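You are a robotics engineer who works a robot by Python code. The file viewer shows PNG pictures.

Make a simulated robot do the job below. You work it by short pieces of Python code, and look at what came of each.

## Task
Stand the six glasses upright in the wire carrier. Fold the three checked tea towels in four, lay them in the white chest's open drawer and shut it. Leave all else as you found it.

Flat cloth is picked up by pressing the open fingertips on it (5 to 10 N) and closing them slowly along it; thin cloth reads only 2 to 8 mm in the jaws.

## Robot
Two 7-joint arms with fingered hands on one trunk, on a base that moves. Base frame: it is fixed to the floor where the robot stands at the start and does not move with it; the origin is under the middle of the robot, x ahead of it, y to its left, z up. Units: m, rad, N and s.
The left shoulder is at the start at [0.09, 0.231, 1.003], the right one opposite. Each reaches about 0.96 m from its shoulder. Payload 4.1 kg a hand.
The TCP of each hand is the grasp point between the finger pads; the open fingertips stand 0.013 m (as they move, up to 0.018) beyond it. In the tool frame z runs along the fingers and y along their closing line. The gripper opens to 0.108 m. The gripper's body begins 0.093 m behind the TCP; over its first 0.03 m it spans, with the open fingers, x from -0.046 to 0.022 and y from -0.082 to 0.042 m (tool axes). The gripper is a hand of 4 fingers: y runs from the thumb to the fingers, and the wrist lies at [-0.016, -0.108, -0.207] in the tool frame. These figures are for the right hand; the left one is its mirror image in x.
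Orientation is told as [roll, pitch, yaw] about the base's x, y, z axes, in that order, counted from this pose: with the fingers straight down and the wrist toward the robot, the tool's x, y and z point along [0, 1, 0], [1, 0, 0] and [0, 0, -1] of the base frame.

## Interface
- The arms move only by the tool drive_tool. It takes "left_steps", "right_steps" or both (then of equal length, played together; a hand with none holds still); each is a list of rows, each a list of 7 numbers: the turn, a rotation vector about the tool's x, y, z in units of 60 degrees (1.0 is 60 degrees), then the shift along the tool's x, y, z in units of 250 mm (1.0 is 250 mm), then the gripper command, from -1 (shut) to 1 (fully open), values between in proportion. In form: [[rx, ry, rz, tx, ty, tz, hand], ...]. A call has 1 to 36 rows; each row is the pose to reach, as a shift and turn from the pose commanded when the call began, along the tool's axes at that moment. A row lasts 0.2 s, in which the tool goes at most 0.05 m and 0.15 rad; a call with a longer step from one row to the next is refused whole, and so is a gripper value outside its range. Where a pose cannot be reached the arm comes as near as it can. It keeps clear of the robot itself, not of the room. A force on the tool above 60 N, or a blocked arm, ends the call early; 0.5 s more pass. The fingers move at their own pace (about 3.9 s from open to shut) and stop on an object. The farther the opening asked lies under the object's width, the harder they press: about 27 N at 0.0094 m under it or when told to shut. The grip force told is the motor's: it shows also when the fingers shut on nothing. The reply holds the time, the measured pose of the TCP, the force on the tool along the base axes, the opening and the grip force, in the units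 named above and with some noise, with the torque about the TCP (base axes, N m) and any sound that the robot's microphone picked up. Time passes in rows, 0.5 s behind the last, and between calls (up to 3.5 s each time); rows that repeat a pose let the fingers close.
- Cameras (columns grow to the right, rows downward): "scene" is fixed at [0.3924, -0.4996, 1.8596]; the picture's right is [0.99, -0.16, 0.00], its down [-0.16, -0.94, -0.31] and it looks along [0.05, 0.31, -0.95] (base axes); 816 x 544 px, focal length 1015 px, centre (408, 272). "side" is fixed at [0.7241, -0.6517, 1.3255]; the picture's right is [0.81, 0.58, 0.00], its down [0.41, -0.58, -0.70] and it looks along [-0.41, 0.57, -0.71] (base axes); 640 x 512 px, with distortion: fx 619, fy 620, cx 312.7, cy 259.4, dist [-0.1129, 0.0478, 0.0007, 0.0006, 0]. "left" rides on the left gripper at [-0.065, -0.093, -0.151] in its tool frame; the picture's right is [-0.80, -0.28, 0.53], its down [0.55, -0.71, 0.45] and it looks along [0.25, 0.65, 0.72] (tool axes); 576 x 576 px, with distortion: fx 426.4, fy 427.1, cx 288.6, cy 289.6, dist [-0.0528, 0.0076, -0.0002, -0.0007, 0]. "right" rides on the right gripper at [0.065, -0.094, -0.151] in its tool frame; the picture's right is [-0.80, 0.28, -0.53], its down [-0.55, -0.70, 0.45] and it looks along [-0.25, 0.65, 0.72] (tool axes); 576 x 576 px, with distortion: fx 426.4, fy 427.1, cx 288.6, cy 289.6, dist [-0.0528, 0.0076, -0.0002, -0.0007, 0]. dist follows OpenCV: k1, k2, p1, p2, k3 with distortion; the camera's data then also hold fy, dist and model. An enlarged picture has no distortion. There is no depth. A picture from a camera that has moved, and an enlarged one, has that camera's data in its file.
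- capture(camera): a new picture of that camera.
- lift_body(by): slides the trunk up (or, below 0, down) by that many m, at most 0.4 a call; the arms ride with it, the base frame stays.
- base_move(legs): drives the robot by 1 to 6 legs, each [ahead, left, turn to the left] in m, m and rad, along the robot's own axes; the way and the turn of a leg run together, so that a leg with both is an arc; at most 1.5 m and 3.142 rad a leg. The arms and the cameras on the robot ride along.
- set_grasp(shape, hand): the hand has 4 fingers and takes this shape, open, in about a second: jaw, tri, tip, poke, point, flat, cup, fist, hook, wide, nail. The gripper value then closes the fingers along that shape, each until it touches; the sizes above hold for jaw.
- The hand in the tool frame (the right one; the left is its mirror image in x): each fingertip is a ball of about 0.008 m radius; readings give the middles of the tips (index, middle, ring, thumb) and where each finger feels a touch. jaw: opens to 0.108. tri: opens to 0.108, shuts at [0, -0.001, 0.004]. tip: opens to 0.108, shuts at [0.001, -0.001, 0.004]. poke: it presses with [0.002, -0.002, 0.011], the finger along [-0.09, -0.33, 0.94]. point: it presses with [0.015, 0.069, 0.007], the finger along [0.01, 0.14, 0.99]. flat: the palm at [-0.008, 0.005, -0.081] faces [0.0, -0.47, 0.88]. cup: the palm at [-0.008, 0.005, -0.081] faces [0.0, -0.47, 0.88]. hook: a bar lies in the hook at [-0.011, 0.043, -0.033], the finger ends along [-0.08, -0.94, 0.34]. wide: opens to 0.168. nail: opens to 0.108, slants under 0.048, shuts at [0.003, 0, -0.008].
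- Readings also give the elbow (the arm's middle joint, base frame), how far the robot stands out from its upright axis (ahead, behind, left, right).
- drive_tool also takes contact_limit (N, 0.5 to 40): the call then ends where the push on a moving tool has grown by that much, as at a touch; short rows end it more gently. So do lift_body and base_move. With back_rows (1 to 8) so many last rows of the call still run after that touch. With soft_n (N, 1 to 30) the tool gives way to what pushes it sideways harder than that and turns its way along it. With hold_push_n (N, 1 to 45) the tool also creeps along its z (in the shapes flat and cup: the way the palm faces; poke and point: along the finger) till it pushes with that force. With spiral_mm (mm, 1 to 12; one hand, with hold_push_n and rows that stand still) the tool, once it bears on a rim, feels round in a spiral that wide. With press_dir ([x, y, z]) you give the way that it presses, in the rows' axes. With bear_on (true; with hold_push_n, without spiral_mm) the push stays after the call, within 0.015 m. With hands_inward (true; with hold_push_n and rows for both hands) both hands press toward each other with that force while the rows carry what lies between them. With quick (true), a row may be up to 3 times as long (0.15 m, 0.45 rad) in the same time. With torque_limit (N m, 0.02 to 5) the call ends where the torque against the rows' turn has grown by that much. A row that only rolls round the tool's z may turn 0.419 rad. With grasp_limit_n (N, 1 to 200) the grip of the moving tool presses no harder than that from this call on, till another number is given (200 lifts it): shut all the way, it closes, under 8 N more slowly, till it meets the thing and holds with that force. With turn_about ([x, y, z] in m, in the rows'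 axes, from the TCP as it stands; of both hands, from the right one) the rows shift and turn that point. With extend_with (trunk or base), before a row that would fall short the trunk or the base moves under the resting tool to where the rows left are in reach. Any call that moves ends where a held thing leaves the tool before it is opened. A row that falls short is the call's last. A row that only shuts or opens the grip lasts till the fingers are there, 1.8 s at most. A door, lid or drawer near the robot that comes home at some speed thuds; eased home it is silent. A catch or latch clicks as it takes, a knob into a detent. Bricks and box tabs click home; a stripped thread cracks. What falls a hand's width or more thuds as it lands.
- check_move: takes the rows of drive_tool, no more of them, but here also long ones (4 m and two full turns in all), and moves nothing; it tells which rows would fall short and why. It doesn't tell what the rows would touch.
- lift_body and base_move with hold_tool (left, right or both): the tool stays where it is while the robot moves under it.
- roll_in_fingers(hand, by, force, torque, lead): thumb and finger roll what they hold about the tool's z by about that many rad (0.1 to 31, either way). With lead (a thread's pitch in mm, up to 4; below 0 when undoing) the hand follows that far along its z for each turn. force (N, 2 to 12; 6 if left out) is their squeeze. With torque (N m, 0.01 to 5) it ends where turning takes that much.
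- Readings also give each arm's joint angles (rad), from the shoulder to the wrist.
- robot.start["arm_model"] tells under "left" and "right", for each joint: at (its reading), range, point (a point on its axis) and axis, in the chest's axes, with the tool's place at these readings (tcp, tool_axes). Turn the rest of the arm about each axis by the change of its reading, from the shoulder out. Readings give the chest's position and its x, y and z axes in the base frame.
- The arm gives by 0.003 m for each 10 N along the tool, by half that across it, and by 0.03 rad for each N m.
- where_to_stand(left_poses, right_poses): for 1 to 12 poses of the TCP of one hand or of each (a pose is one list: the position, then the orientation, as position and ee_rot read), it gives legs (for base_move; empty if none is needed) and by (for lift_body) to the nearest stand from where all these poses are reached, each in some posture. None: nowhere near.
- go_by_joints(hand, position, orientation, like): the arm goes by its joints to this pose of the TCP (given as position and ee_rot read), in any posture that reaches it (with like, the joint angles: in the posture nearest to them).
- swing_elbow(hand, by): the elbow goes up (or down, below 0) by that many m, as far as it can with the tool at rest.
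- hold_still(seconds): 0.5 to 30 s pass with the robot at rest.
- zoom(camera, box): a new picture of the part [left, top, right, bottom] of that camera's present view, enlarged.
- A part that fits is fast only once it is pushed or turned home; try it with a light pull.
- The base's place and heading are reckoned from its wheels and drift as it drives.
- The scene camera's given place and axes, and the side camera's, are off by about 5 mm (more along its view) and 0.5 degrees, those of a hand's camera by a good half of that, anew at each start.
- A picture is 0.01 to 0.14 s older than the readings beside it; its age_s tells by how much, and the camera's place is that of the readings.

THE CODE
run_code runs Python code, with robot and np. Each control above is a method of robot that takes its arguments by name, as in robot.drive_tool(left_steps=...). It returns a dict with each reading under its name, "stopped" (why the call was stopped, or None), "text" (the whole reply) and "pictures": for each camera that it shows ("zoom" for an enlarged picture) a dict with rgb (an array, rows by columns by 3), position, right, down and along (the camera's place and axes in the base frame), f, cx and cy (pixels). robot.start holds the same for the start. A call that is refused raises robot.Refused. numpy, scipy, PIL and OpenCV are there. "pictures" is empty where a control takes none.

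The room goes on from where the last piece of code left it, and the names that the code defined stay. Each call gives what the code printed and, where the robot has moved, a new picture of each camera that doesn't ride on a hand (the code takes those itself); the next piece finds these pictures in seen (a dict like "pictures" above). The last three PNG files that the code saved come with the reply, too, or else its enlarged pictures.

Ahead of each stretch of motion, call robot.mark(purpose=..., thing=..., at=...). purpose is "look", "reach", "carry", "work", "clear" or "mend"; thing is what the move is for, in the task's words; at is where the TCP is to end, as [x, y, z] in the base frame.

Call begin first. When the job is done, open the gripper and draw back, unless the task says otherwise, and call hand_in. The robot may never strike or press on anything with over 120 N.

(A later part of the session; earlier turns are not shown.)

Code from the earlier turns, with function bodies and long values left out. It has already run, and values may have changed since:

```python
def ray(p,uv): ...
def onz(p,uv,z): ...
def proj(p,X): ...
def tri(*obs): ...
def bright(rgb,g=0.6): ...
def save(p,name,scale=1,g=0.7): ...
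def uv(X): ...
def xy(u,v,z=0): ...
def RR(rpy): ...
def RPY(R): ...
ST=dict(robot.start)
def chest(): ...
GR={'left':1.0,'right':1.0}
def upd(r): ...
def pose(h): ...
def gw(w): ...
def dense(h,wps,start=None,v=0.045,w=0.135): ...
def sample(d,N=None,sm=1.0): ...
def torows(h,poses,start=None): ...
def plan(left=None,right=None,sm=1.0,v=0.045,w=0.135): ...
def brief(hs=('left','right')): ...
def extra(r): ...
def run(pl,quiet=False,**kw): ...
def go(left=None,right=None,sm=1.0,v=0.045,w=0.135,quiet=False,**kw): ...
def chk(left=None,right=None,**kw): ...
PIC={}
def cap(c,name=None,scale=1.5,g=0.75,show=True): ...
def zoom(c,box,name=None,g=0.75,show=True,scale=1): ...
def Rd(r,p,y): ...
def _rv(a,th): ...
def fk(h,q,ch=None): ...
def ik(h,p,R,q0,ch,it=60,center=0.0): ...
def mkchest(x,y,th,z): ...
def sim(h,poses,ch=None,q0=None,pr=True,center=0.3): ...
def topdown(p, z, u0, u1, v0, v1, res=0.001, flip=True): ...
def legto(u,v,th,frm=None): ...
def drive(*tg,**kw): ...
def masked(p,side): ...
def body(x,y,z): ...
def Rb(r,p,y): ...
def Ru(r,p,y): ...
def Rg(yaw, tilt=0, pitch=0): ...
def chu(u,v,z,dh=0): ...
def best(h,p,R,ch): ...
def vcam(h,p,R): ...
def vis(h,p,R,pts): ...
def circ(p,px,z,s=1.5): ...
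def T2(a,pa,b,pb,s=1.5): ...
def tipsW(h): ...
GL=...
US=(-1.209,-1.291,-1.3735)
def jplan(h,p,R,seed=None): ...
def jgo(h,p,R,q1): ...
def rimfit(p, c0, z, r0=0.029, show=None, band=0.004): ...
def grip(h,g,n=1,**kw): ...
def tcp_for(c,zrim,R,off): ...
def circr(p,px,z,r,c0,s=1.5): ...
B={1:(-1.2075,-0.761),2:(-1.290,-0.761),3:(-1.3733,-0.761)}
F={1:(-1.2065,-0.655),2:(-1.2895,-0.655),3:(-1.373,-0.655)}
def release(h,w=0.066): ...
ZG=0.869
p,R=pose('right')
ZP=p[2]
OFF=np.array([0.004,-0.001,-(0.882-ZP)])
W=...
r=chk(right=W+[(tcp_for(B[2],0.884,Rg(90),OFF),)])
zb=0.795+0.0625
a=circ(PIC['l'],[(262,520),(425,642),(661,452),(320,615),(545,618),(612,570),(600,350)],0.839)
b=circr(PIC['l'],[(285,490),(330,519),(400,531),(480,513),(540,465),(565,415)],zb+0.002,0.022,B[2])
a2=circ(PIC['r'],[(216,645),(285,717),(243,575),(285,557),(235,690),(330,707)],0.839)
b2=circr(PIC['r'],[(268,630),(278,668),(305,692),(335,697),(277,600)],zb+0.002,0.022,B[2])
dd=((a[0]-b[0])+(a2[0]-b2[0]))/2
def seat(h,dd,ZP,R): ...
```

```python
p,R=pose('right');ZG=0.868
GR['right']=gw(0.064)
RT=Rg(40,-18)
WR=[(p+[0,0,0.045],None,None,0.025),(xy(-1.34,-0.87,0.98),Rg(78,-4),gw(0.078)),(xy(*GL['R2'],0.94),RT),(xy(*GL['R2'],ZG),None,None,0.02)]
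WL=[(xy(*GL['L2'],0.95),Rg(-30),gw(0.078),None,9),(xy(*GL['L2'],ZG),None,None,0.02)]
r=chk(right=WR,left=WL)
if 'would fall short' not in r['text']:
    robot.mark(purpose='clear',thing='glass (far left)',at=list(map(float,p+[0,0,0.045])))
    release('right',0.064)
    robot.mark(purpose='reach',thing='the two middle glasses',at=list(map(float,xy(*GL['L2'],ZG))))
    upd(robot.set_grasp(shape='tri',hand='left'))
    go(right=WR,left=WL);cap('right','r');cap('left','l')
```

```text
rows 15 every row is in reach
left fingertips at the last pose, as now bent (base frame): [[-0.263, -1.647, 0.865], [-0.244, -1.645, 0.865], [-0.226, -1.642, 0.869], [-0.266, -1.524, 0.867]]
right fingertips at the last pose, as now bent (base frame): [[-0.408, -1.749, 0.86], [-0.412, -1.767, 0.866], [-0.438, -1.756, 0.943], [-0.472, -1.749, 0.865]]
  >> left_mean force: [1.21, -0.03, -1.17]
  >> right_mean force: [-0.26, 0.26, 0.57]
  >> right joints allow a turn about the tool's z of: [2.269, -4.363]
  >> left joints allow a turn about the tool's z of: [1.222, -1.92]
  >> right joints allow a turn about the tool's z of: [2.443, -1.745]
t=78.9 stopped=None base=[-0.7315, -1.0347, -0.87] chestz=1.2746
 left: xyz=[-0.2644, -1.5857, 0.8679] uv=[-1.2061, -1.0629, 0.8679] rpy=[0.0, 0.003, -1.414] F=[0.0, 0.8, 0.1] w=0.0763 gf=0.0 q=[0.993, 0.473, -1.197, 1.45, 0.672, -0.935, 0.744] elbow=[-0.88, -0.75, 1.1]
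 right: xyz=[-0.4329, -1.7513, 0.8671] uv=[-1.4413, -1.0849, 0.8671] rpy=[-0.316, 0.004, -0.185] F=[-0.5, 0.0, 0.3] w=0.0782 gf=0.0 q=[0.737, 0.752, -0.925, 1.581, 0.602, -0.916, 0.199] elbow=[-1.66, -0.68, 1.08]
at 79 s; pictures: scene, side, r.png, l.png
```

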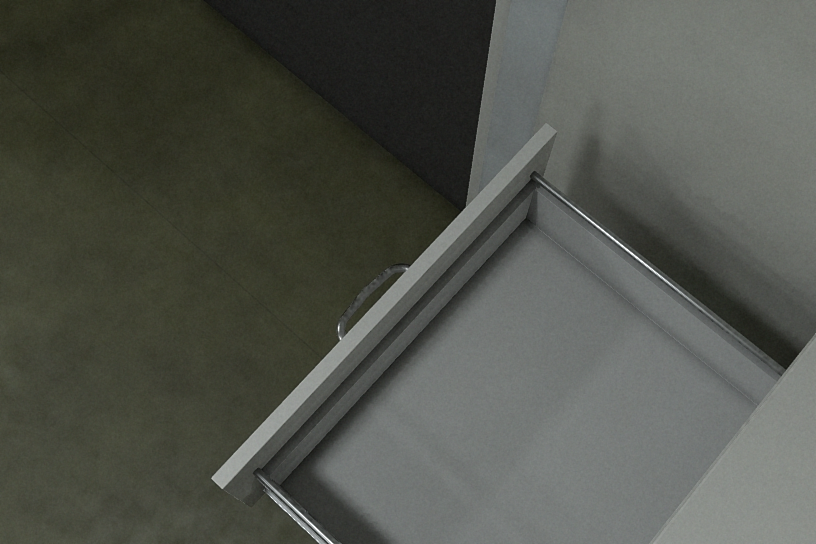

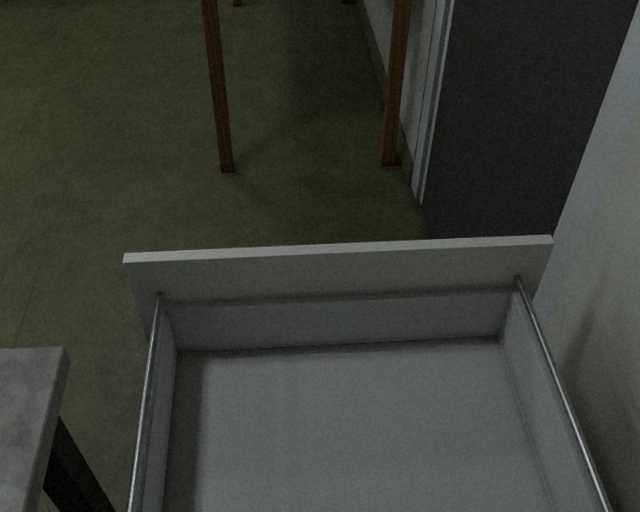

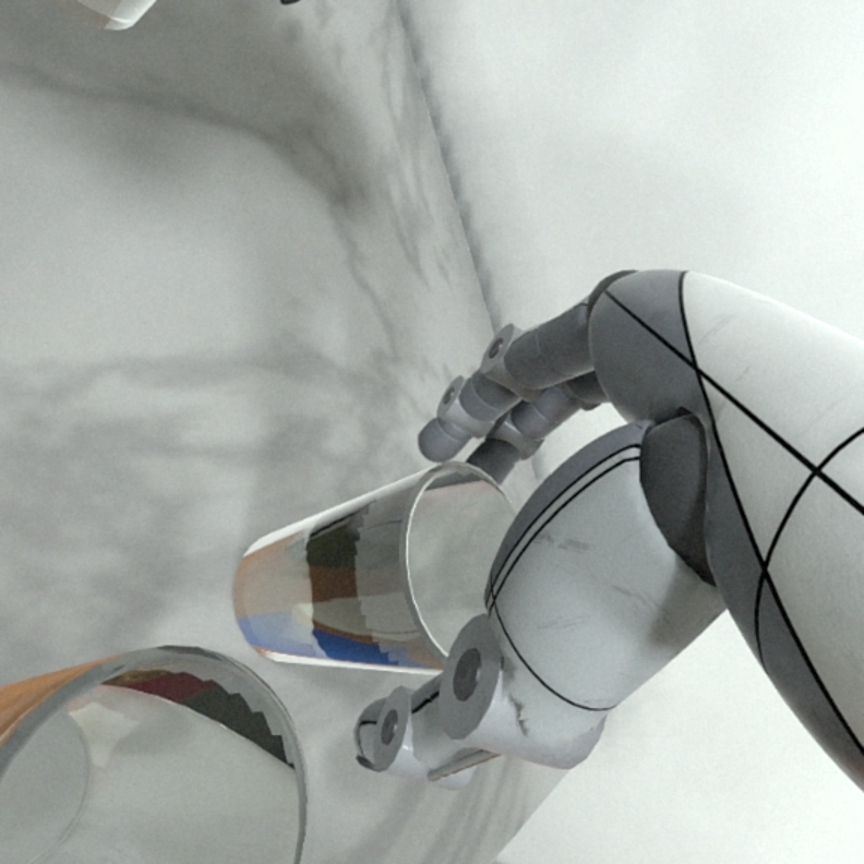

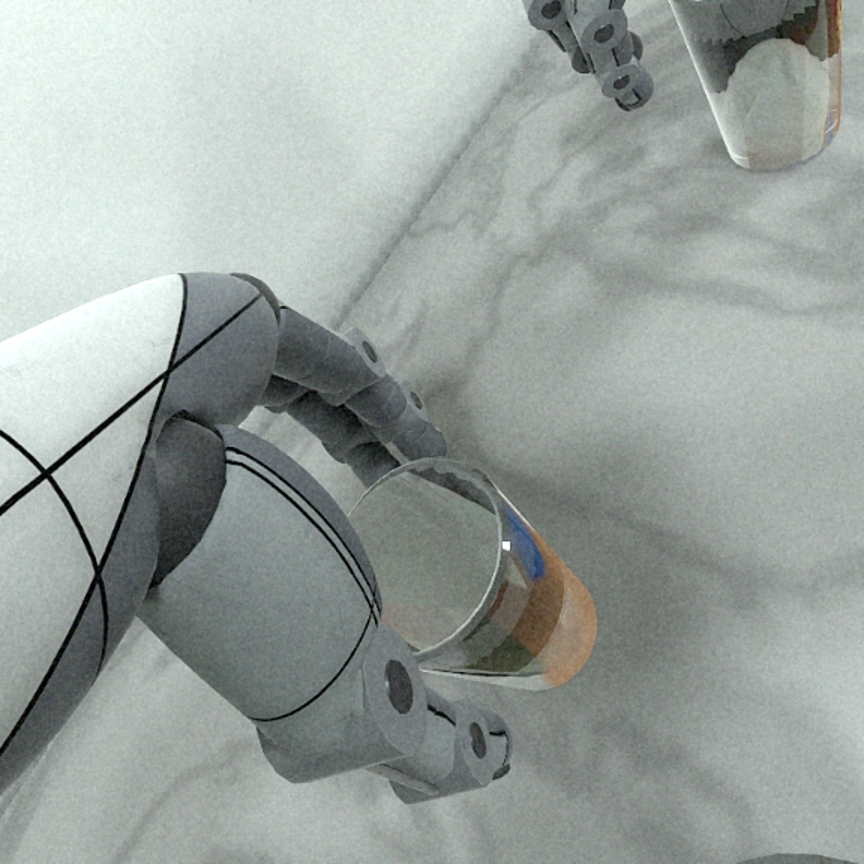

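```python
def grip2(g,n=1,**kw):
    row=[[0,0,0,0,0,0,float(g)]]*n
    r=upd(robot.drive_tool(left_steps=row,right_steps=row,**kw));GR['left']=GR['right']=g;extra(r);return r
grip2(-1,1,grasp_limit_n=10);brief();print(ST['left_fingertips'],ST['right_fingertips'])
pl,Rl=pose('left');pr,Rr_=pose('right');ZPL=pl[2];ZPR=pr[2]
OL=np.array([0.0,-0.003,-(0.882-ZPL)])
WL=[(pl+xy(0,0.005,0.118),None,None,0.03),(tcp_for((B[1][0],-0.80),1.0,Rg(-90),OL),Rg(-88)),(tcp_for(B[1],0.945,Rg(-90),OL),Rg(-90),None,0.025)]
WR=[(pr+xy(0,0.0,0.12),None,None,0.03),(xy(-1.47,-0.95,1.06),Rg(75,-18))]
r=chk(left=WL+[(tcp_for(B[1],0.884,Rg(-90),OL),)],right=WR)
if 'would fall short' not in r['text'] and min(ST['right_grip_force'],ST['left_grip_force'])>6:
    robot.mark(purpose='carry',thing='the two middle glasses',at=list(map(float,tcp_for(B[1],0.884,Rg(-90),OL))))
    go(left=WL,right=WR)
    cap('right','r');cap('left','l')
```

```text
>> left_mean force: [0.03, 0.84, 0.2]
  >> left_touch: [[-0.0092, 0.0244, 0.0037], [0.0078, 0.0227, 0.0039], -, [0.0025, -0.0286, 0.003]]
  >> right_mean force: [-0.49, 0.0, 0.31]
  >> right_touch: [[0.0083, 0.0219, 0.0036], [-0.0081, 0.0214, 0.0034], -, [-0.0016, -0.0316, 0.0014]]
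  >> left joints allow a turn about the tool's z of: [1.222, -1.92]
  >> right joints allow a turn about the tool's z of: [2.443, -1.745]
t=81.2 stopped=None base=[-0.7315, -1.0347, -0.87] chestz=1.2746
 left: xyz=[-0.2643, -1.5858, 0.8679] uv=[-1.2061, -1.063, 0.8679] rpy=[0.0, 0.003, -1.414] F=[0.1, 0.9, 0.2] w=0.0451 gf=10.3 q=[0.993, 0.473, -1.197, 1.45, 0.672, -0.935, 0.744] elbow=[-0.88, -0.75, 1.1]
 right: xyz=[-0.4329, -1.7514, 0.8669] uv=[-1.4414, -1.085, 0.8669] rpy=[-0.314, 0.004, -0.185] F=[-0.3, 0.1, 0.3] w=0.0451 gf=10.0 q=[0.737, 0.752, -0.927, 1.581, 0.602, -0.915, 0.199] elbow=[-1.66, -0.68, 1.08]
[[-0.0092, 0.0303, 0.0044], [0.0099, 0.0286, 0.0038], [0.0273, -0.0059, -0.0664], [0.0025, -0.0356, 0.0027]] [[0.0088, 0.0267, 0.0044], [-0.0086, 0.0259, 0.0038], [-0.0279, -0.0063, -0.0646], [-0.0033, -0.0355, 0.0028]]
rows 17 every row is in reach
left fingertips at the last pose, as now bent (base frame): [[-0.488, -1.367, 0.866], [-0.474, -1.38, 0.866], [-0.436, -1.371, 0.936], [-0.43, -1.335, 0.866]]
right fingertips at the last pose, as now bent (base frame): [[-0.519, -1.647, 1.054], [-0.513, -1.663, 1.059], [-0.544, -1.673, 1.131], [-0.571, -1.684, 1.059]]
  >> left_touch: [[-0.0088, 0.0243, 0.0041], [0.0069, 0.0226, 0.0039], -, [0.0026, -0.0295, 0.0033]]
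  >> right_touch: [[0.0088, 0.0216, 0.0044], [-0.0082, 0.0205, 0.0043], -, [-0.0009, -0.0311, 0.0029]]
  >> left joints allow a turn about the tool's z of: [3.665, -1.571]
  >> right joints allow a turn about the tool's z of: [1.92, -3.316]
t=85.1 stopped=None base=[-0.7315, -1.0347, -0.87] chestz=1.2741
 left: xyz=[-0.4593, -1.3546, 0.9312] uv=[-1.2114, -0.7606, 0.9312] rpy=[-0.002, 0.0, -2.456] F=[0.5, -0.3, -0.9] w=0.0454 gf=10.4 q=[0.949, 0.81, -1.295, 2.335, 1.033, -0.949, 0.108] elbow=[-0.77, -0.71, 1.14]
 right: xyz=[-0.54, -1.6652, 1.0605] uv=[-1.47, -0.9505, 1.0605] rpy=[-0.316, 0.0, 0.422] F=[1.4, 0.3, -1.3] w=0.0439 gf=9.9 q=[0.789, 1.276, -0.723, 2.157, 1.401, -0.962, -0.389] elbow=[-1.79, -0.61, 1.23]
at 85 s; pictures: scene, side, r.png, l.png
```

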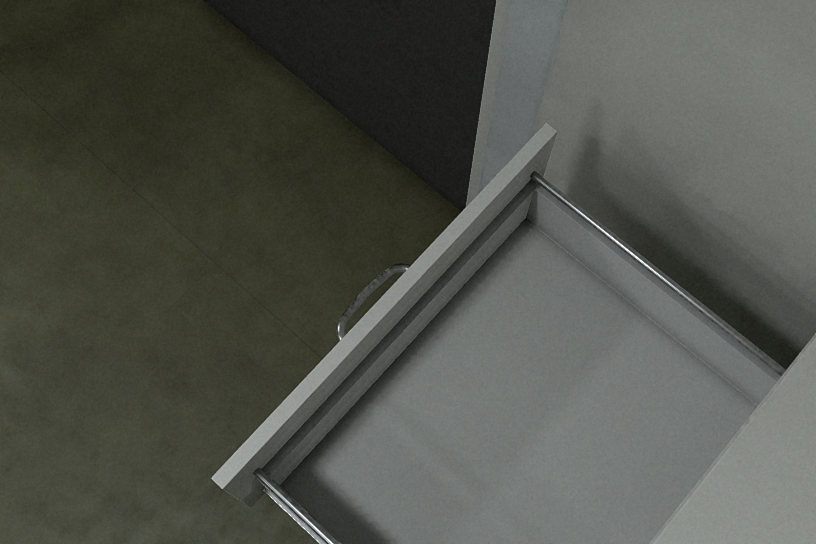

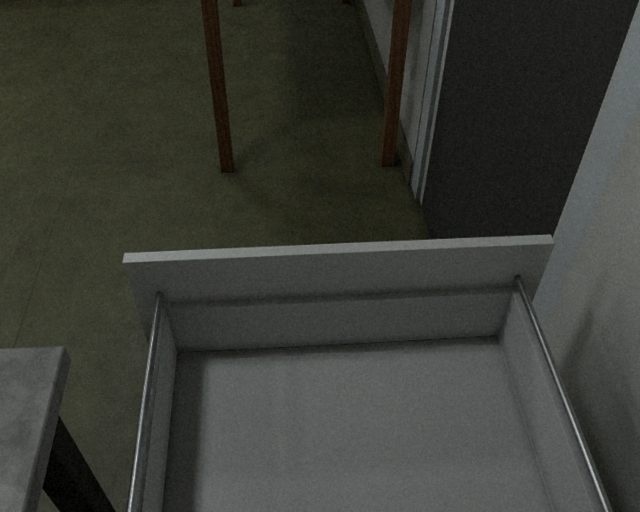

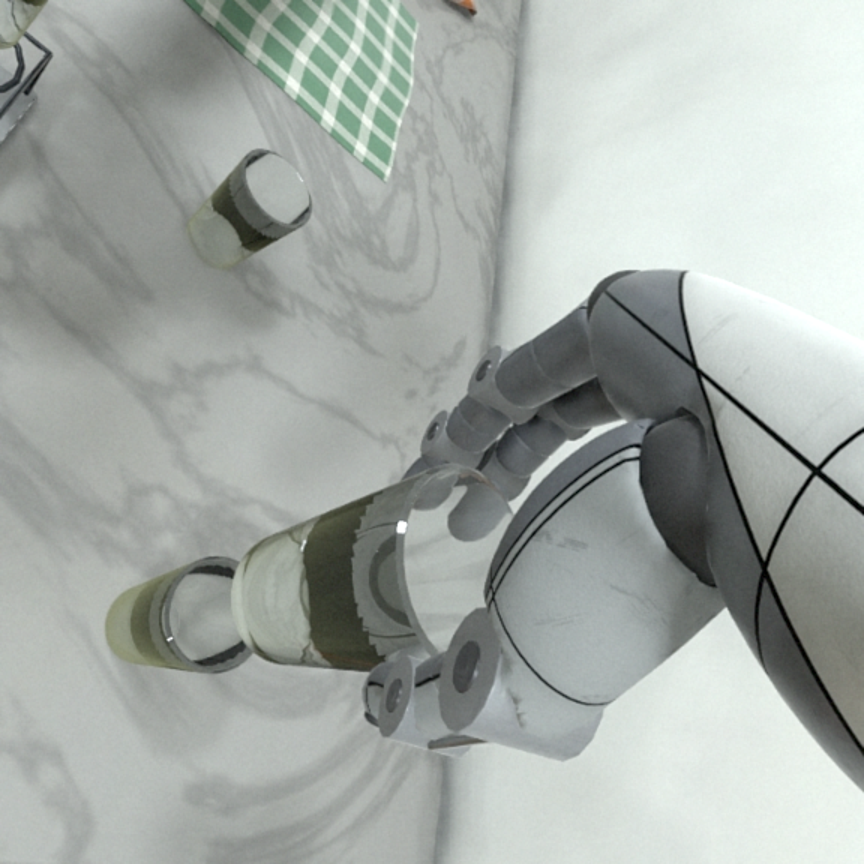

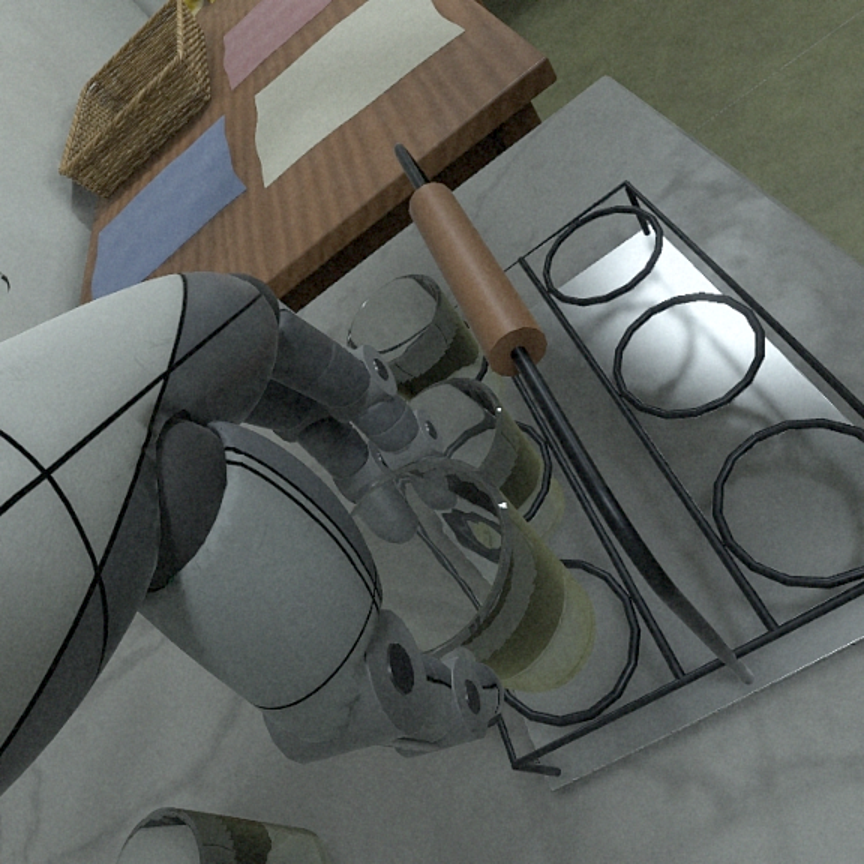

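```python
zb=0.795+0.0633
a2=circ(PIC['l'],[(636,630),(565,719),(610,580),(575,563),(620,685),(515,702)],0.839);b2=circr(PIC['l'],[(595,620),(586,660),(560,686),(530,692),(585,592)],zb+0.002,0.022,B[1]);print(a2,b2)
dd=a2[0]-b2[0];print(dd)
print('F1',circ(PIC['l'],[(800,423),(717,505),(815,582),(740,452),(745,555),(860,428)],0.839),'F2',circ(PIC['l'],[(705,297),(618,365),(675,413),(760,345),(645,320),(730,395)],0.839))
print('L1',circ(PIC['r'],[(262,149),(243,176),(288,228),(312,207),(295,168),(256,205)],0.882),'R1',circ(PIC['r'],[(215,556),(160,615),(210,673),(178,575),(175,655)],0.882))
if np.abs(dd).max()<0.007:
    seat('left',dd,ZPL,Rg(-90));cap('left','l')
```

```text
(array([-1.2117, -0.7629]), np.float64(0.030617134161444015), np.float64(0.00045091811328223583)) (array([-1.21 , -0.763]), np.float64(0.00041727912578653006))
[-0.0018  0.0001]
F1 (array([-1.2109, -0.6562]), np.float64(0.031074528908429152), np.float64(0.0007860611579588415)) F2 (array([-1.294, -0.657]), np.float64(0.029962054107608268), np.float64(0.0007253088015236123))
L1 (array([-1.1764, -0.9423]), np.float64(0.029420849717232574), np.float64(0.0002326559766055135)) R1 (array([-1.4586, -0.9882]), np.float64(0.028872679537833526), np.float64(0.0006745784889539488))
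  >> left_touch: [[-0.0103, 0.0245, 0.0041], [0.0053, 0.0235, 0.0041], -, [0.0028, -0.0295, 0.0035]]
  >> right_touch: [[0.0084, 0.0204, 0.0052], [-0.0084, 0.0212, 0.0042], -, [-0.0017, -0.0314, 0.0027]]
  >> left joints allow a turn about the tool's z of: [4.363, -2.094]
t=86.6 stopped=None base=[-0.7315, -1.0347, -0.87] chestz=1.2742
 left: xyz=[-0.4603, -1.3563, 0.8798] uv=[-1.2132, -0.7613, 0.8798] rpy=[0.007, 0.0, -2.456] F=[-1.1, 0.4, -1.2] w=0.0454 gf=9.8 q=[0.867, 0.768, -1.346, 2.253, 0.937, -0.904, 0.054] elbow=[-0.77, -0.69, 1.11]
  >> left_touch: [[-0.009, 0.0239, 0.0037], [0.0072, 0.0233, 0.0034], -, [0.003, -0.0286, 0.0031]]
  >> right_touch: [[0.0092, 0.0206, 0.0051], [-0.0085, 0.0205, 0.0041], -, [-0.0024, -0.031, 0.002]]
  >> left joints allow a turn about the tool's z of: [4.363, -2.094]
  >> stopped in row 4 (left hand): the force on the tool changed by as much as was asked; the commanded pose now lies on the row's line, as far along as the tool got
t=88.0 stopped=stopped in row 4 (left hand): the force on the tool changed by as much as was asked; the commanded pose now lies on the row's line, as far along as the tool got base=[-0.7315, -1.0347, -0.87] chestz=1.2741
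 left: xyz=[-0.4604, -1.3559, 0.8719] uv=[-1.213, -0.7609, 0.8719] rpy=[0.007, 0.0, -2.456] F=[-0.5, 1.0, -0.5] w=0.0451 gf=9.8 q=[0.855, 0.764, -1.353, 2.239, 0.925, -0.897, 0.047] elbow=[-0.77, -0.69, 1.11]
at 88 s; pictures: scene, side, l.png
```

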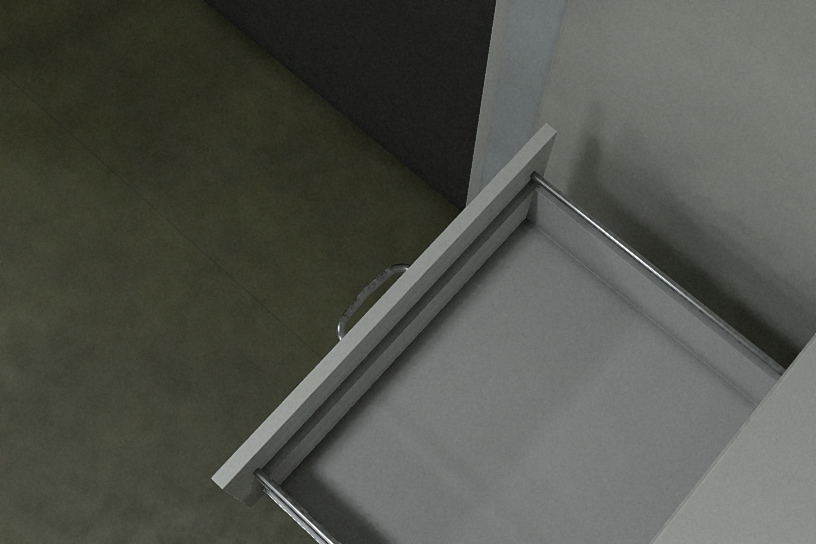

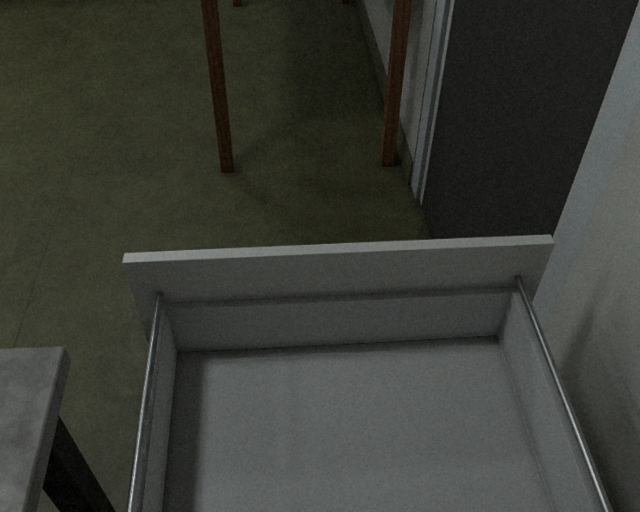

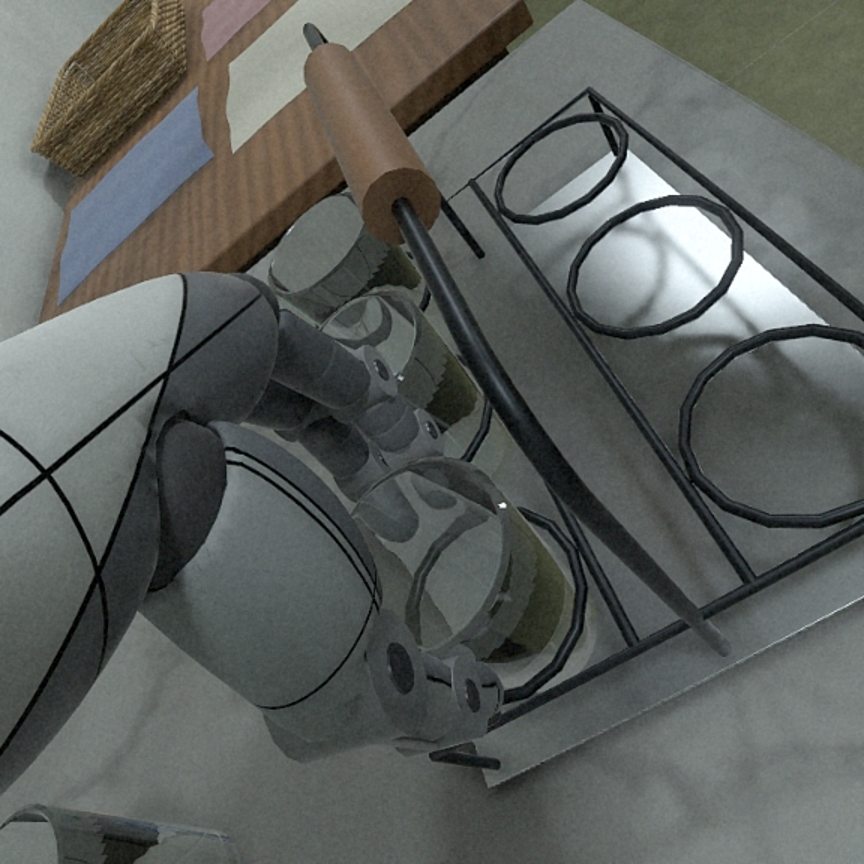

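```python
p,R=pose('left');GR['left']=gw(0.062);GL['L1']=(-1.179,-0.942)
WL=[(p+[0,0,0.05],None,None,0.025),(xy(-1.2,-0.86,0.95),Rg(-78,6),gw(0.078)),(xy(*GL['L1'],0.93),Rg(-65,18)),(xy(*GL['L1'],ZG),None,None,0.02)]
r=chk(left=WL)
if 'would fall short' not in r['text']:
    robot.mark(purpose='clear',thing='glass (middle left)',at=list(map(float,p+[0,0,0.05])))
    release('left',0.062)
    robot.mark(purpose='reach',thing='glass (near left)',at=list(map(float,xy(*GL['L1'],ZG))))
    go(left=WL)
    grip('left',-1,1,grasp_limit_n=10);brief(('left',));cap('left','l');cap('right','r')
cp,cR=chest()
for dv,cz in ((0.10,1.274),(0.13,1.274),(0.16,1.274),(0.19,1.274),(0.13,1.32)):
    ch=(np.array([cp[0],cp[1],cz])+xy(0,dv),cR);print('---',dv,cz)
    for h,s in (('left',-1),('right',1)):
        print(h,'R1',[round(best(h,xy(*GL['R1'],0.868),Rg(s*y,-18*s),ch)[0],2).item() for y in (30,50,70)],'F',[[round(best(h,xy(u,-0.6535,z),Rg(s*90,-18*s),ch)[0],2).item() for z in (0.87,0.94,1.06)] for u in US])
```

```text
rows 11 every row is in reach
left fingertips at the last pose, as now bent (base frame): [[-0.34, -1.498, 0.86], [-0.323, -1.504, 0.866], [-0.315, -1.473, 0.943], [-0.301, -1.445, 0.865]]
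  >> left_mean force: [0.27, 1.34, 0.26]
  >> right_mean force: [2.14, -0.07, -1.33]
  >> right_touch: [[0.0091, 0.021, 0.0032], [-0.0083, 0.021, 0.0045], -, [-0.0016, -0.0308, 0.0019]]
  >> left joints allow a turn about the tool's z of: [4.363, -2.094]
  >> right_touch: [[0.009, 0.021, 0.0039], [-0.0079, 0.0202, 0.0031], -, [-0.0018, -0.0311, 0.0016]]
  >> left joints allow a turn about the tool's z of: [4.014, -2.269]
t=92.8 stopped=None base=[-0.7315, -1.0347, -0.87] chestz=1.2742
 left: xyz=[-0.32, -1.4756, 0.8672] uv=[-1.1797, -0.9424, 0.8672] rpy=[0.312, 0.0, -2.026] F=[0.2, -0.4, 0.4] w=0.079 gf=0.1 q=[0.829, 0.675, -1.25, 1.925, 0.506, -0.934, 0.283] elbow=[-0.8, -0.69, 1.08]
  >> left_mean force: [0.15, -0.51, 0.45]
  >> left_touch: [[-0.0092, 0.0258, 0.0037], [0.0067, 0.0233, 0.003], -, [0.0008, -0.0277, 0.0024]]
  >> right_mean force: [0.22, 1.3, -2.2]
  >> right_touch: [[0.0092, 0.0209, 0.0046], [-0.0078, 0.0197, 0.0037], -, [-0.0023, -0.0306, 0.0018]]
  >> left joints allow a turn about the tool's z of: [4.014, -2.269]
t=94.8 stopped=None base=[-0.7315, -1.0347, -0.87] chestz=1.2741
 left: xyz=[-0.32, -1.4755, 0.8672] uv=[-1.1797, -0.9423, 0.8672] rpy=[0.312, 0.0, -2.025] F=[0.3, -0.5, 0.5] w=0.0454 gf=9.9 q=[0.827, 0.677, -1.25, 1.927, 0.506, -0.934, 0.283] elbow=[-0.8, -0.69, 1.08]
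--- 0.1 1.274
left R1 [-0.38, -0.03, -0.03] F [[0.2, 0.06, -0.55], [0.3, 0.17, 0.03], [0.46, 0.34, 0.21]]
right R1 [0.96, 0.97, 1.05] F [[0.2, 0.06, -0.54], [0.14, -0.04, -1.05], [0.15, -0.11, 0.1]]
--- 0.13 1.274
left R1 [-0.63, -0.34, -0.41] F [[0.26, 0.13, -0.11], [0.37, 0.24, 0.1], [0.52, 0.4, 0.27]]
right R1 [1.08, 1.1, 1.19] F [[0.26, 0.13, -0.11], [0.2, 0.06, -0.56], [0.21, 0.05, -0.63]]
--- 0.16 1.274
left R1 [-0.88, -0.53, -0.7] F [[0.33, 0.2, 0.06], [0.43, 0.31, 0.18], [0.59, 0.47, 0.35]]
right R1 [1.16, 1.18, 1.1] F [[0.33, 0.2, 0.06], [0.27, 0.13, -0.08], [0.27, 0.11, -0.15]]
--- 0.19 1.274
left R1 [-1.14, -0.73, -0.8] F [[0.4, 0.28, 0.15], [0.5, 0.38, 0.26], [0.66, 0.54, 0.42]]
right R1 [1.08, 1.08, 0.86] F [[0.4, 0.27, 0.15], [0.34, 0.21, 0.07], [0.35, 0.18, 0.06]]
--- 0.13 1.32
left R1 [-0.87, -0.51, -0.48] F [[0.37, 0.21, 0.02], [0.47, 0.32, 0.14], [0.62, 0.48, 0.31]]
right R1 [1.16, 1.19, 1.17] F [[0.37, 0.21, 0.02], [0.31, 0.15, -0.35], [0.33, 0.15, -0.48]]
at 95 s; pictures: scene, side, l.png, r.png
```

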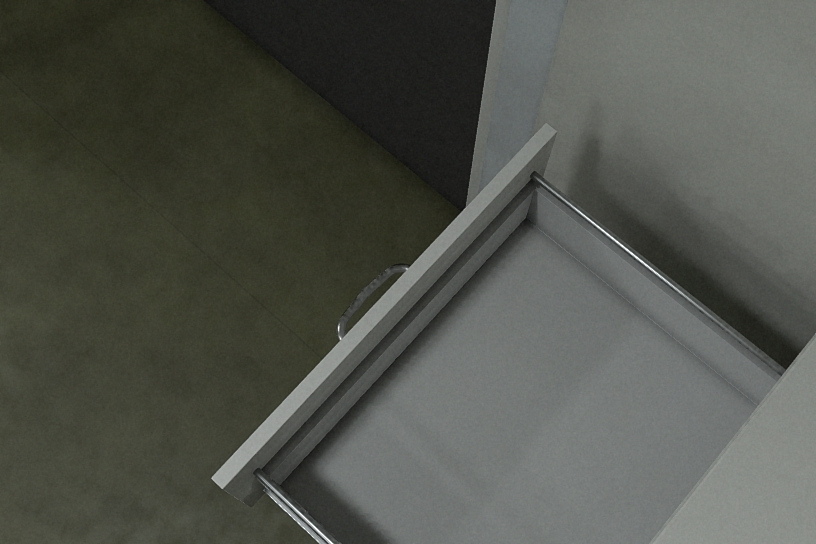

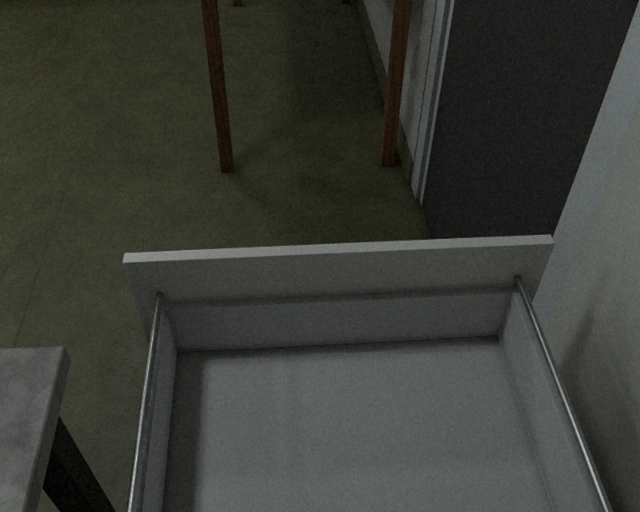

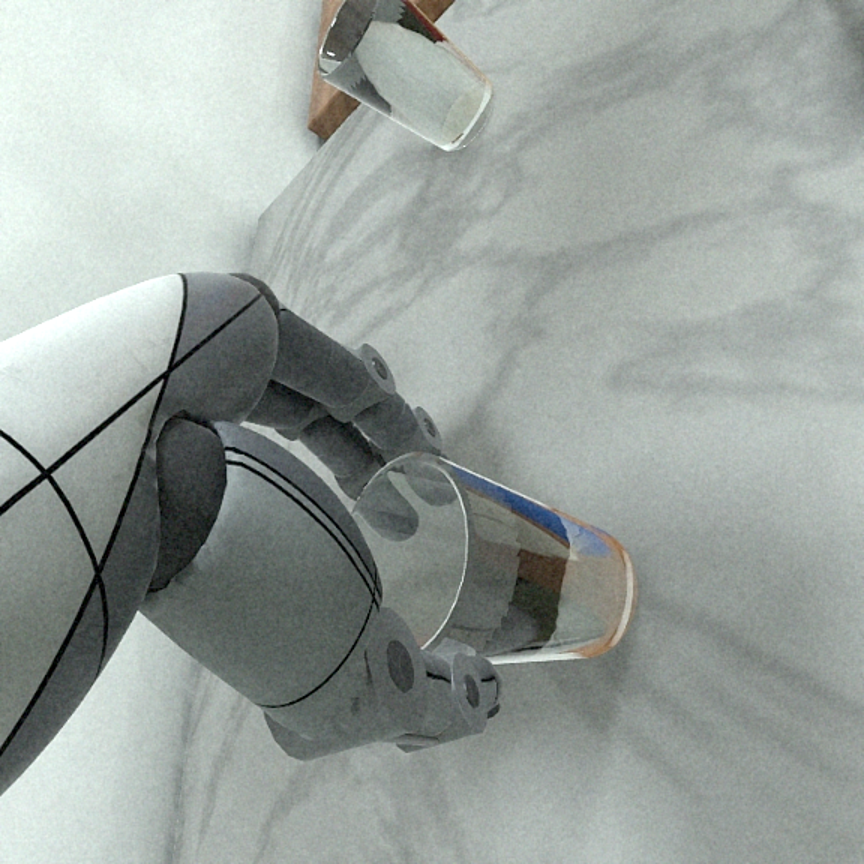

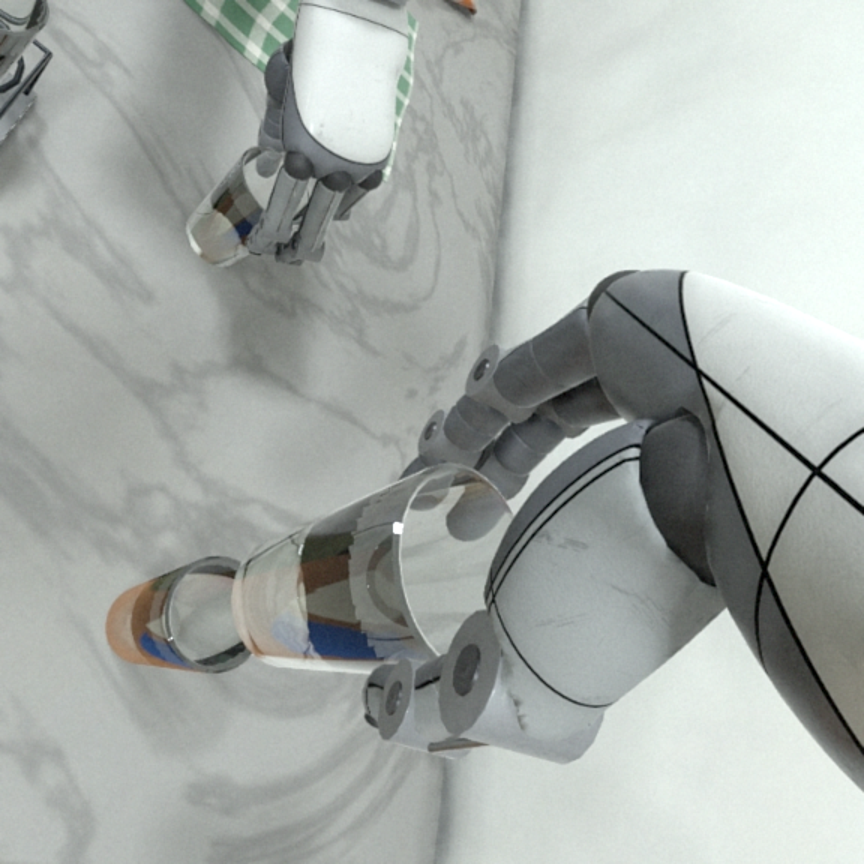

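```python
pl,Rl=pose('left');ZPL=pl[2]
robot.mark(purpose='carry',thing='glasses for the front row',at=list(map(float,xy(*F[2],0.87))))
go(left=[(pl+[0,0,0.06],None,None,0.025),(xy(-1.09,-0.87,1.0),Rg(-85,18))],right=[(xy(-1.48,-0.87,1.02),Rg(88,-18))],quiet=True)
r=upd(robot.base_move(legs=[[-0.19,0,0]]));extra(r);brief()
cap('right','r');cap('left','l')
```

```text
>> left_touch: [[-0.0092, 0.0242, 0.0035], [0.0062, 0.0231, 0.0029], -, [0.0008, -0.028, 0.002]]
  >> right_touch: [[0.0082, 0.0205, 0.0043], [-0.0079, 0.0197, 0.0034], -, [-0.0022, -0.0312, 0.0026]]
  >> left joints allow a turn about the tool's z of: [4.189, -2.269]
  >> right joints allow a turn about the tool's z of: [2.793, -3.316]
  >> left_touch: [[-0.0101, 0.0241, 0.0045], [0.0075, 0.022, 0.0031], -, [0.0009, -0.0284, 0.0018]]
  >> right_touch: [[0.0086, 0.0208, 0.0047], [-0.0103, 0.0202, 0.0042], -, [-0.0016, -0.0309, 0.0022]]
t=99.2 stopped=None base=[-0.8475, -0.8897, -0.874] chestz=1.2739
 left: xyz=[-0.4157, -1.2188, 1.0005] uv=[-1.0918, -0.6828, 1.0005] rpy=[0.314, 0.004, -2.367] F=[0.3, 0.4, -1.7] w=0.0442 gf=9.6 q=[0.995, 1.148, -1.204, 2.347, 1.03, -0.806, -0.086] elbow=[-0.68, -0.47, 1.23]
 right: xyz=[-0.7174, -1.4655, 1.0201] uv=[-1.4815, -0.6837, 1.0201] rpy=[-0.316, 0.002, 0.648] F=[-1.1, -0.5, -0.9] w=0.0442 gf=10.3 q=[0.609, 1.412, -0.688, 2.306, 1.548, -0.845, -0.67] elbow=[-1.82, -0.37, 1.24]
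at 99 s; pictures: scene, side, r.png, l.png
```

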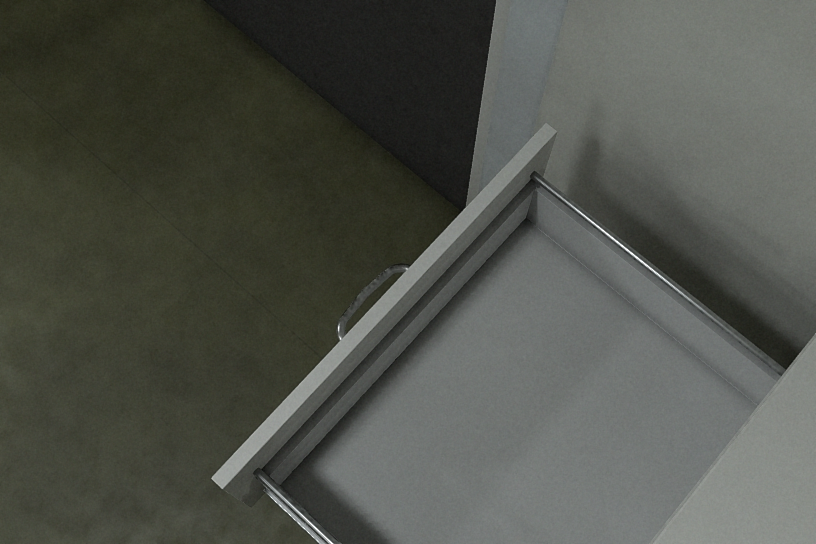

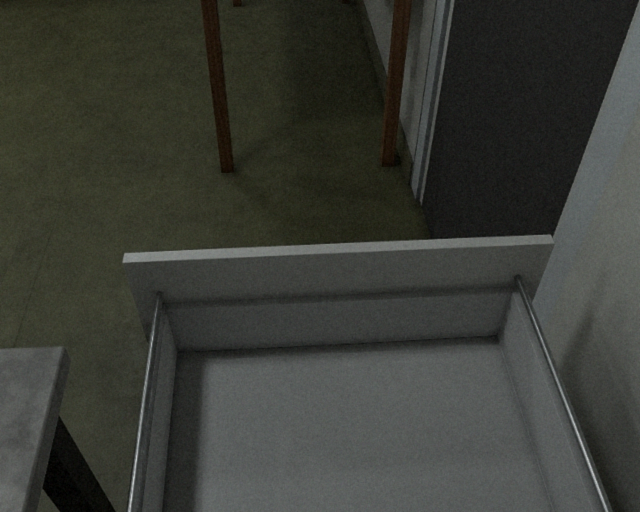

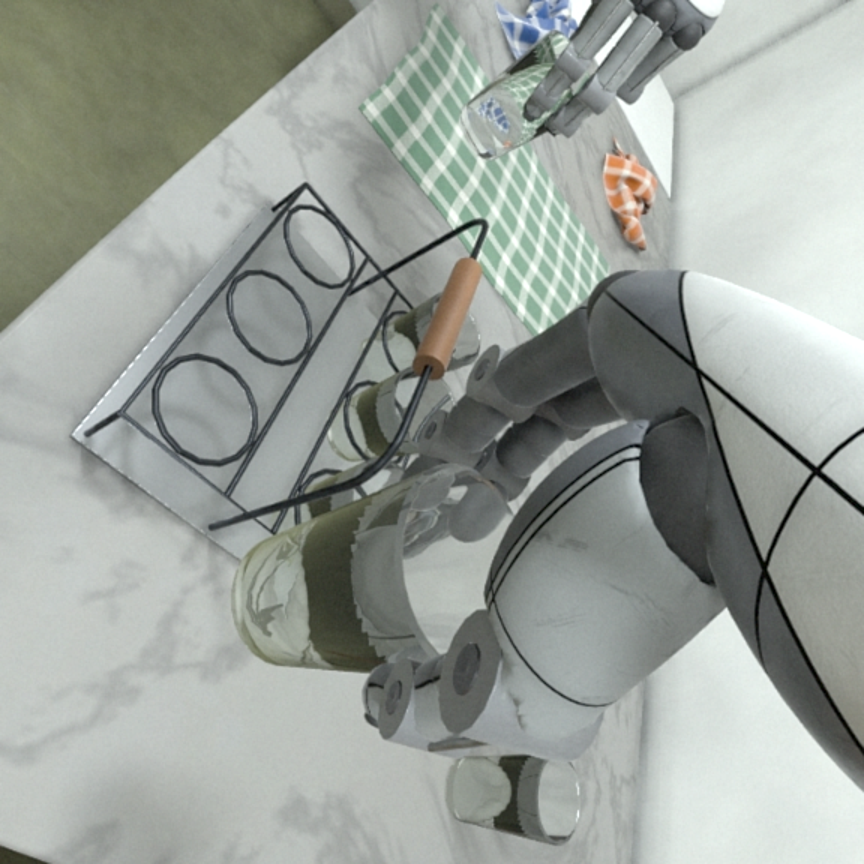

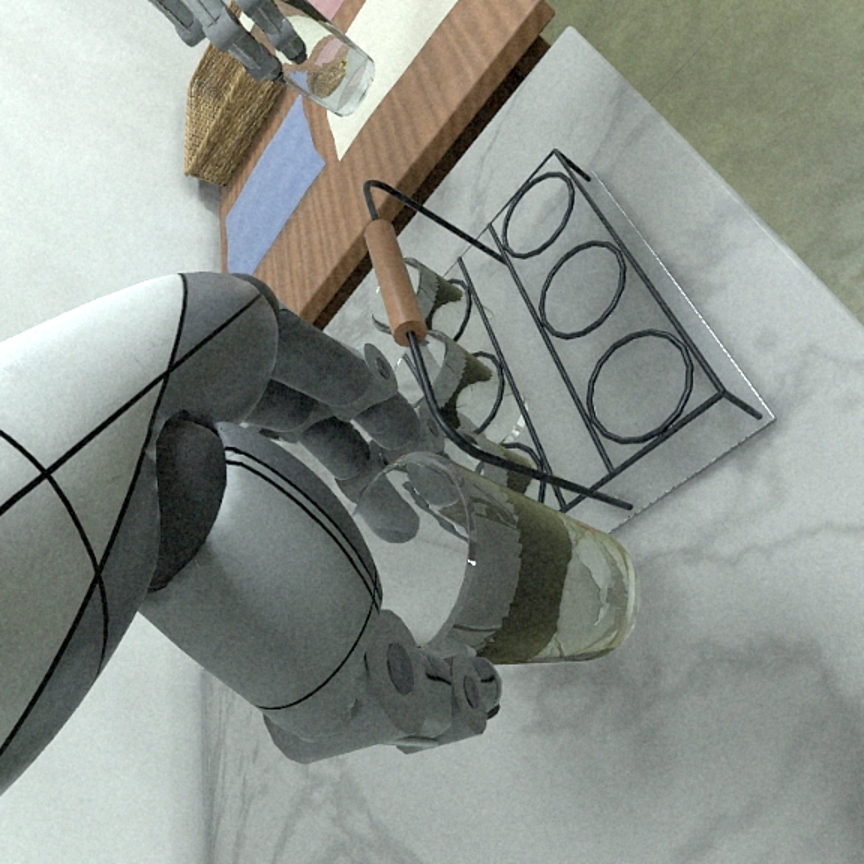

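```python
print('R F3',circ(PIC['r'],[(190,356),(155,400),(220,462),(256,420),(235,372),(175,443)],0.839),'F2',circ(PIC['r'],[(255,271),(228,300),(283,363),(310,330),(292,288),(243,340)],0.839))
print('L F1',circ(PIC['l'],[(652,331),(590,400),(628,440),(690,370),(612,352),(670,418)],0.839),'F2',circ(PIC['l'],[(600,243),(542,305),(567,336),(624,272),(562,262),(606,315)],0.839))
print('R1',circ(PIC['r'],[(540,800),(582,805),(565,843),(572,765),(548,828),(546,765)],0.882))
zb=0.795+(ST['right_position'][2]-ZPR)
b=circr(PIC['r'],[(234,595),(237,622),(247,647),(238,570)],zb+0.002,0.022,uv(ST['right_position'])[:2]);print('right foot',b[0]-uv(ST['right_position'])[:2],b[1])
zb=0.795+(ST['left_position'][2]-ZPL)
b=circr(PIC['l'],[(640,595),(634,562),(632,628),(618,648)],zb+0.002,0.022,uv(ST['left_position'])[:2]);print('left foot',b[0]-uv(ST['left_position'])[:2],b[1])
```

```text
R F3 (array([-1.3683, -0.6573]), np.float64(0.03092857836327049), np.float64(0.0004100608294595673)) F2 (array([-1.285 , -0.6573]), np.float64(0.031340289361606974), np.float64(0.00045240732500699543))
L F1 (array([-1.212, -0.66 ]), np.float64(0.030198825591227916), np.float64(0.001267020190143825)) F2 (array([-1.2944, -0.6598]), np.float64(0.030504608072922868), np.float64(0.0005183237438325591))
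R1 (array([-1.4548, -0.9981]), np.float64(0.027627760658998364), np.float64(0.0018131516723321126))
right foot [-0.0015 -0.0041] 0.0005077772227346719
left foot [ 0.0008 -0.0014] 0.0003121897338508421
at 99 s; pictures: none, as the robot has not moved
```

```python
RF=Rg(90,-18);LF=Rg(-90,18)
tg=np.array([-1.288+0.001,-0.658+0.004])
W=[(xy(-1.44,-0.64,0.97),RF,None,0.035),(xy(-1.32,-0.642,0.95),None,None,0.035),(xy(*tg,ZPR+0.063),None,None,0.02)]
r=chk(right=W+[(xy(*tg,ZPR),)])
if 'would fall short' not in r['text']:
    robot.mark(purpose='carry',thing='glass (middle right)',at=list(map(float,xy(*tg,ZPR+0.004))))
    go(right=W);cap('right','r');zoom('left',(300,100,500,300),'l',scale=1.5)
```

```text
rows 11 every row is in reach
right fingertips at the last pose, as now bent (base frame): [[-0.57, -1.296, 0.86], [-0.559, -1.311, 0.866], [-0.587, -1.326, 0.943], [-0.611, -1.347, 0.865]]
  >> left_touch: [[-0.0088, 0.025, 0.0041], [0.0072, 0.0217, 0.0033], -, [0.0005, -0.028, 0.0018]]
  >> right_touch: [[0.0086, 0.0204, 0.0041], [-0.0083, 0.0201, 0.0034], -, [-0.0024, -0.0313, 0.0015]]
  >> right joints allow a turn about the tool's z of: [2.269, -4.363]
t=102.3 stopped=None base=[-0.8475, -0.8898, -0.874] chestz=1.2739
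 right: xyz=[-0.5849, -1.3201, 0.9299] uv=[-1.287, -0.6545, 0.9299] rpy=[-0.313, 0.002, 0.679] F=[-0.8, -0.8, -0.7] w=0.0439 gf=9.9 q=[0.637, 0.85, -0.972, 2.32, 0.845, -1.063, -0.234] elbow=[-1.7, -0.46, 1.08]
at 102 s; pictures: scene, side, r.png, l.png
```

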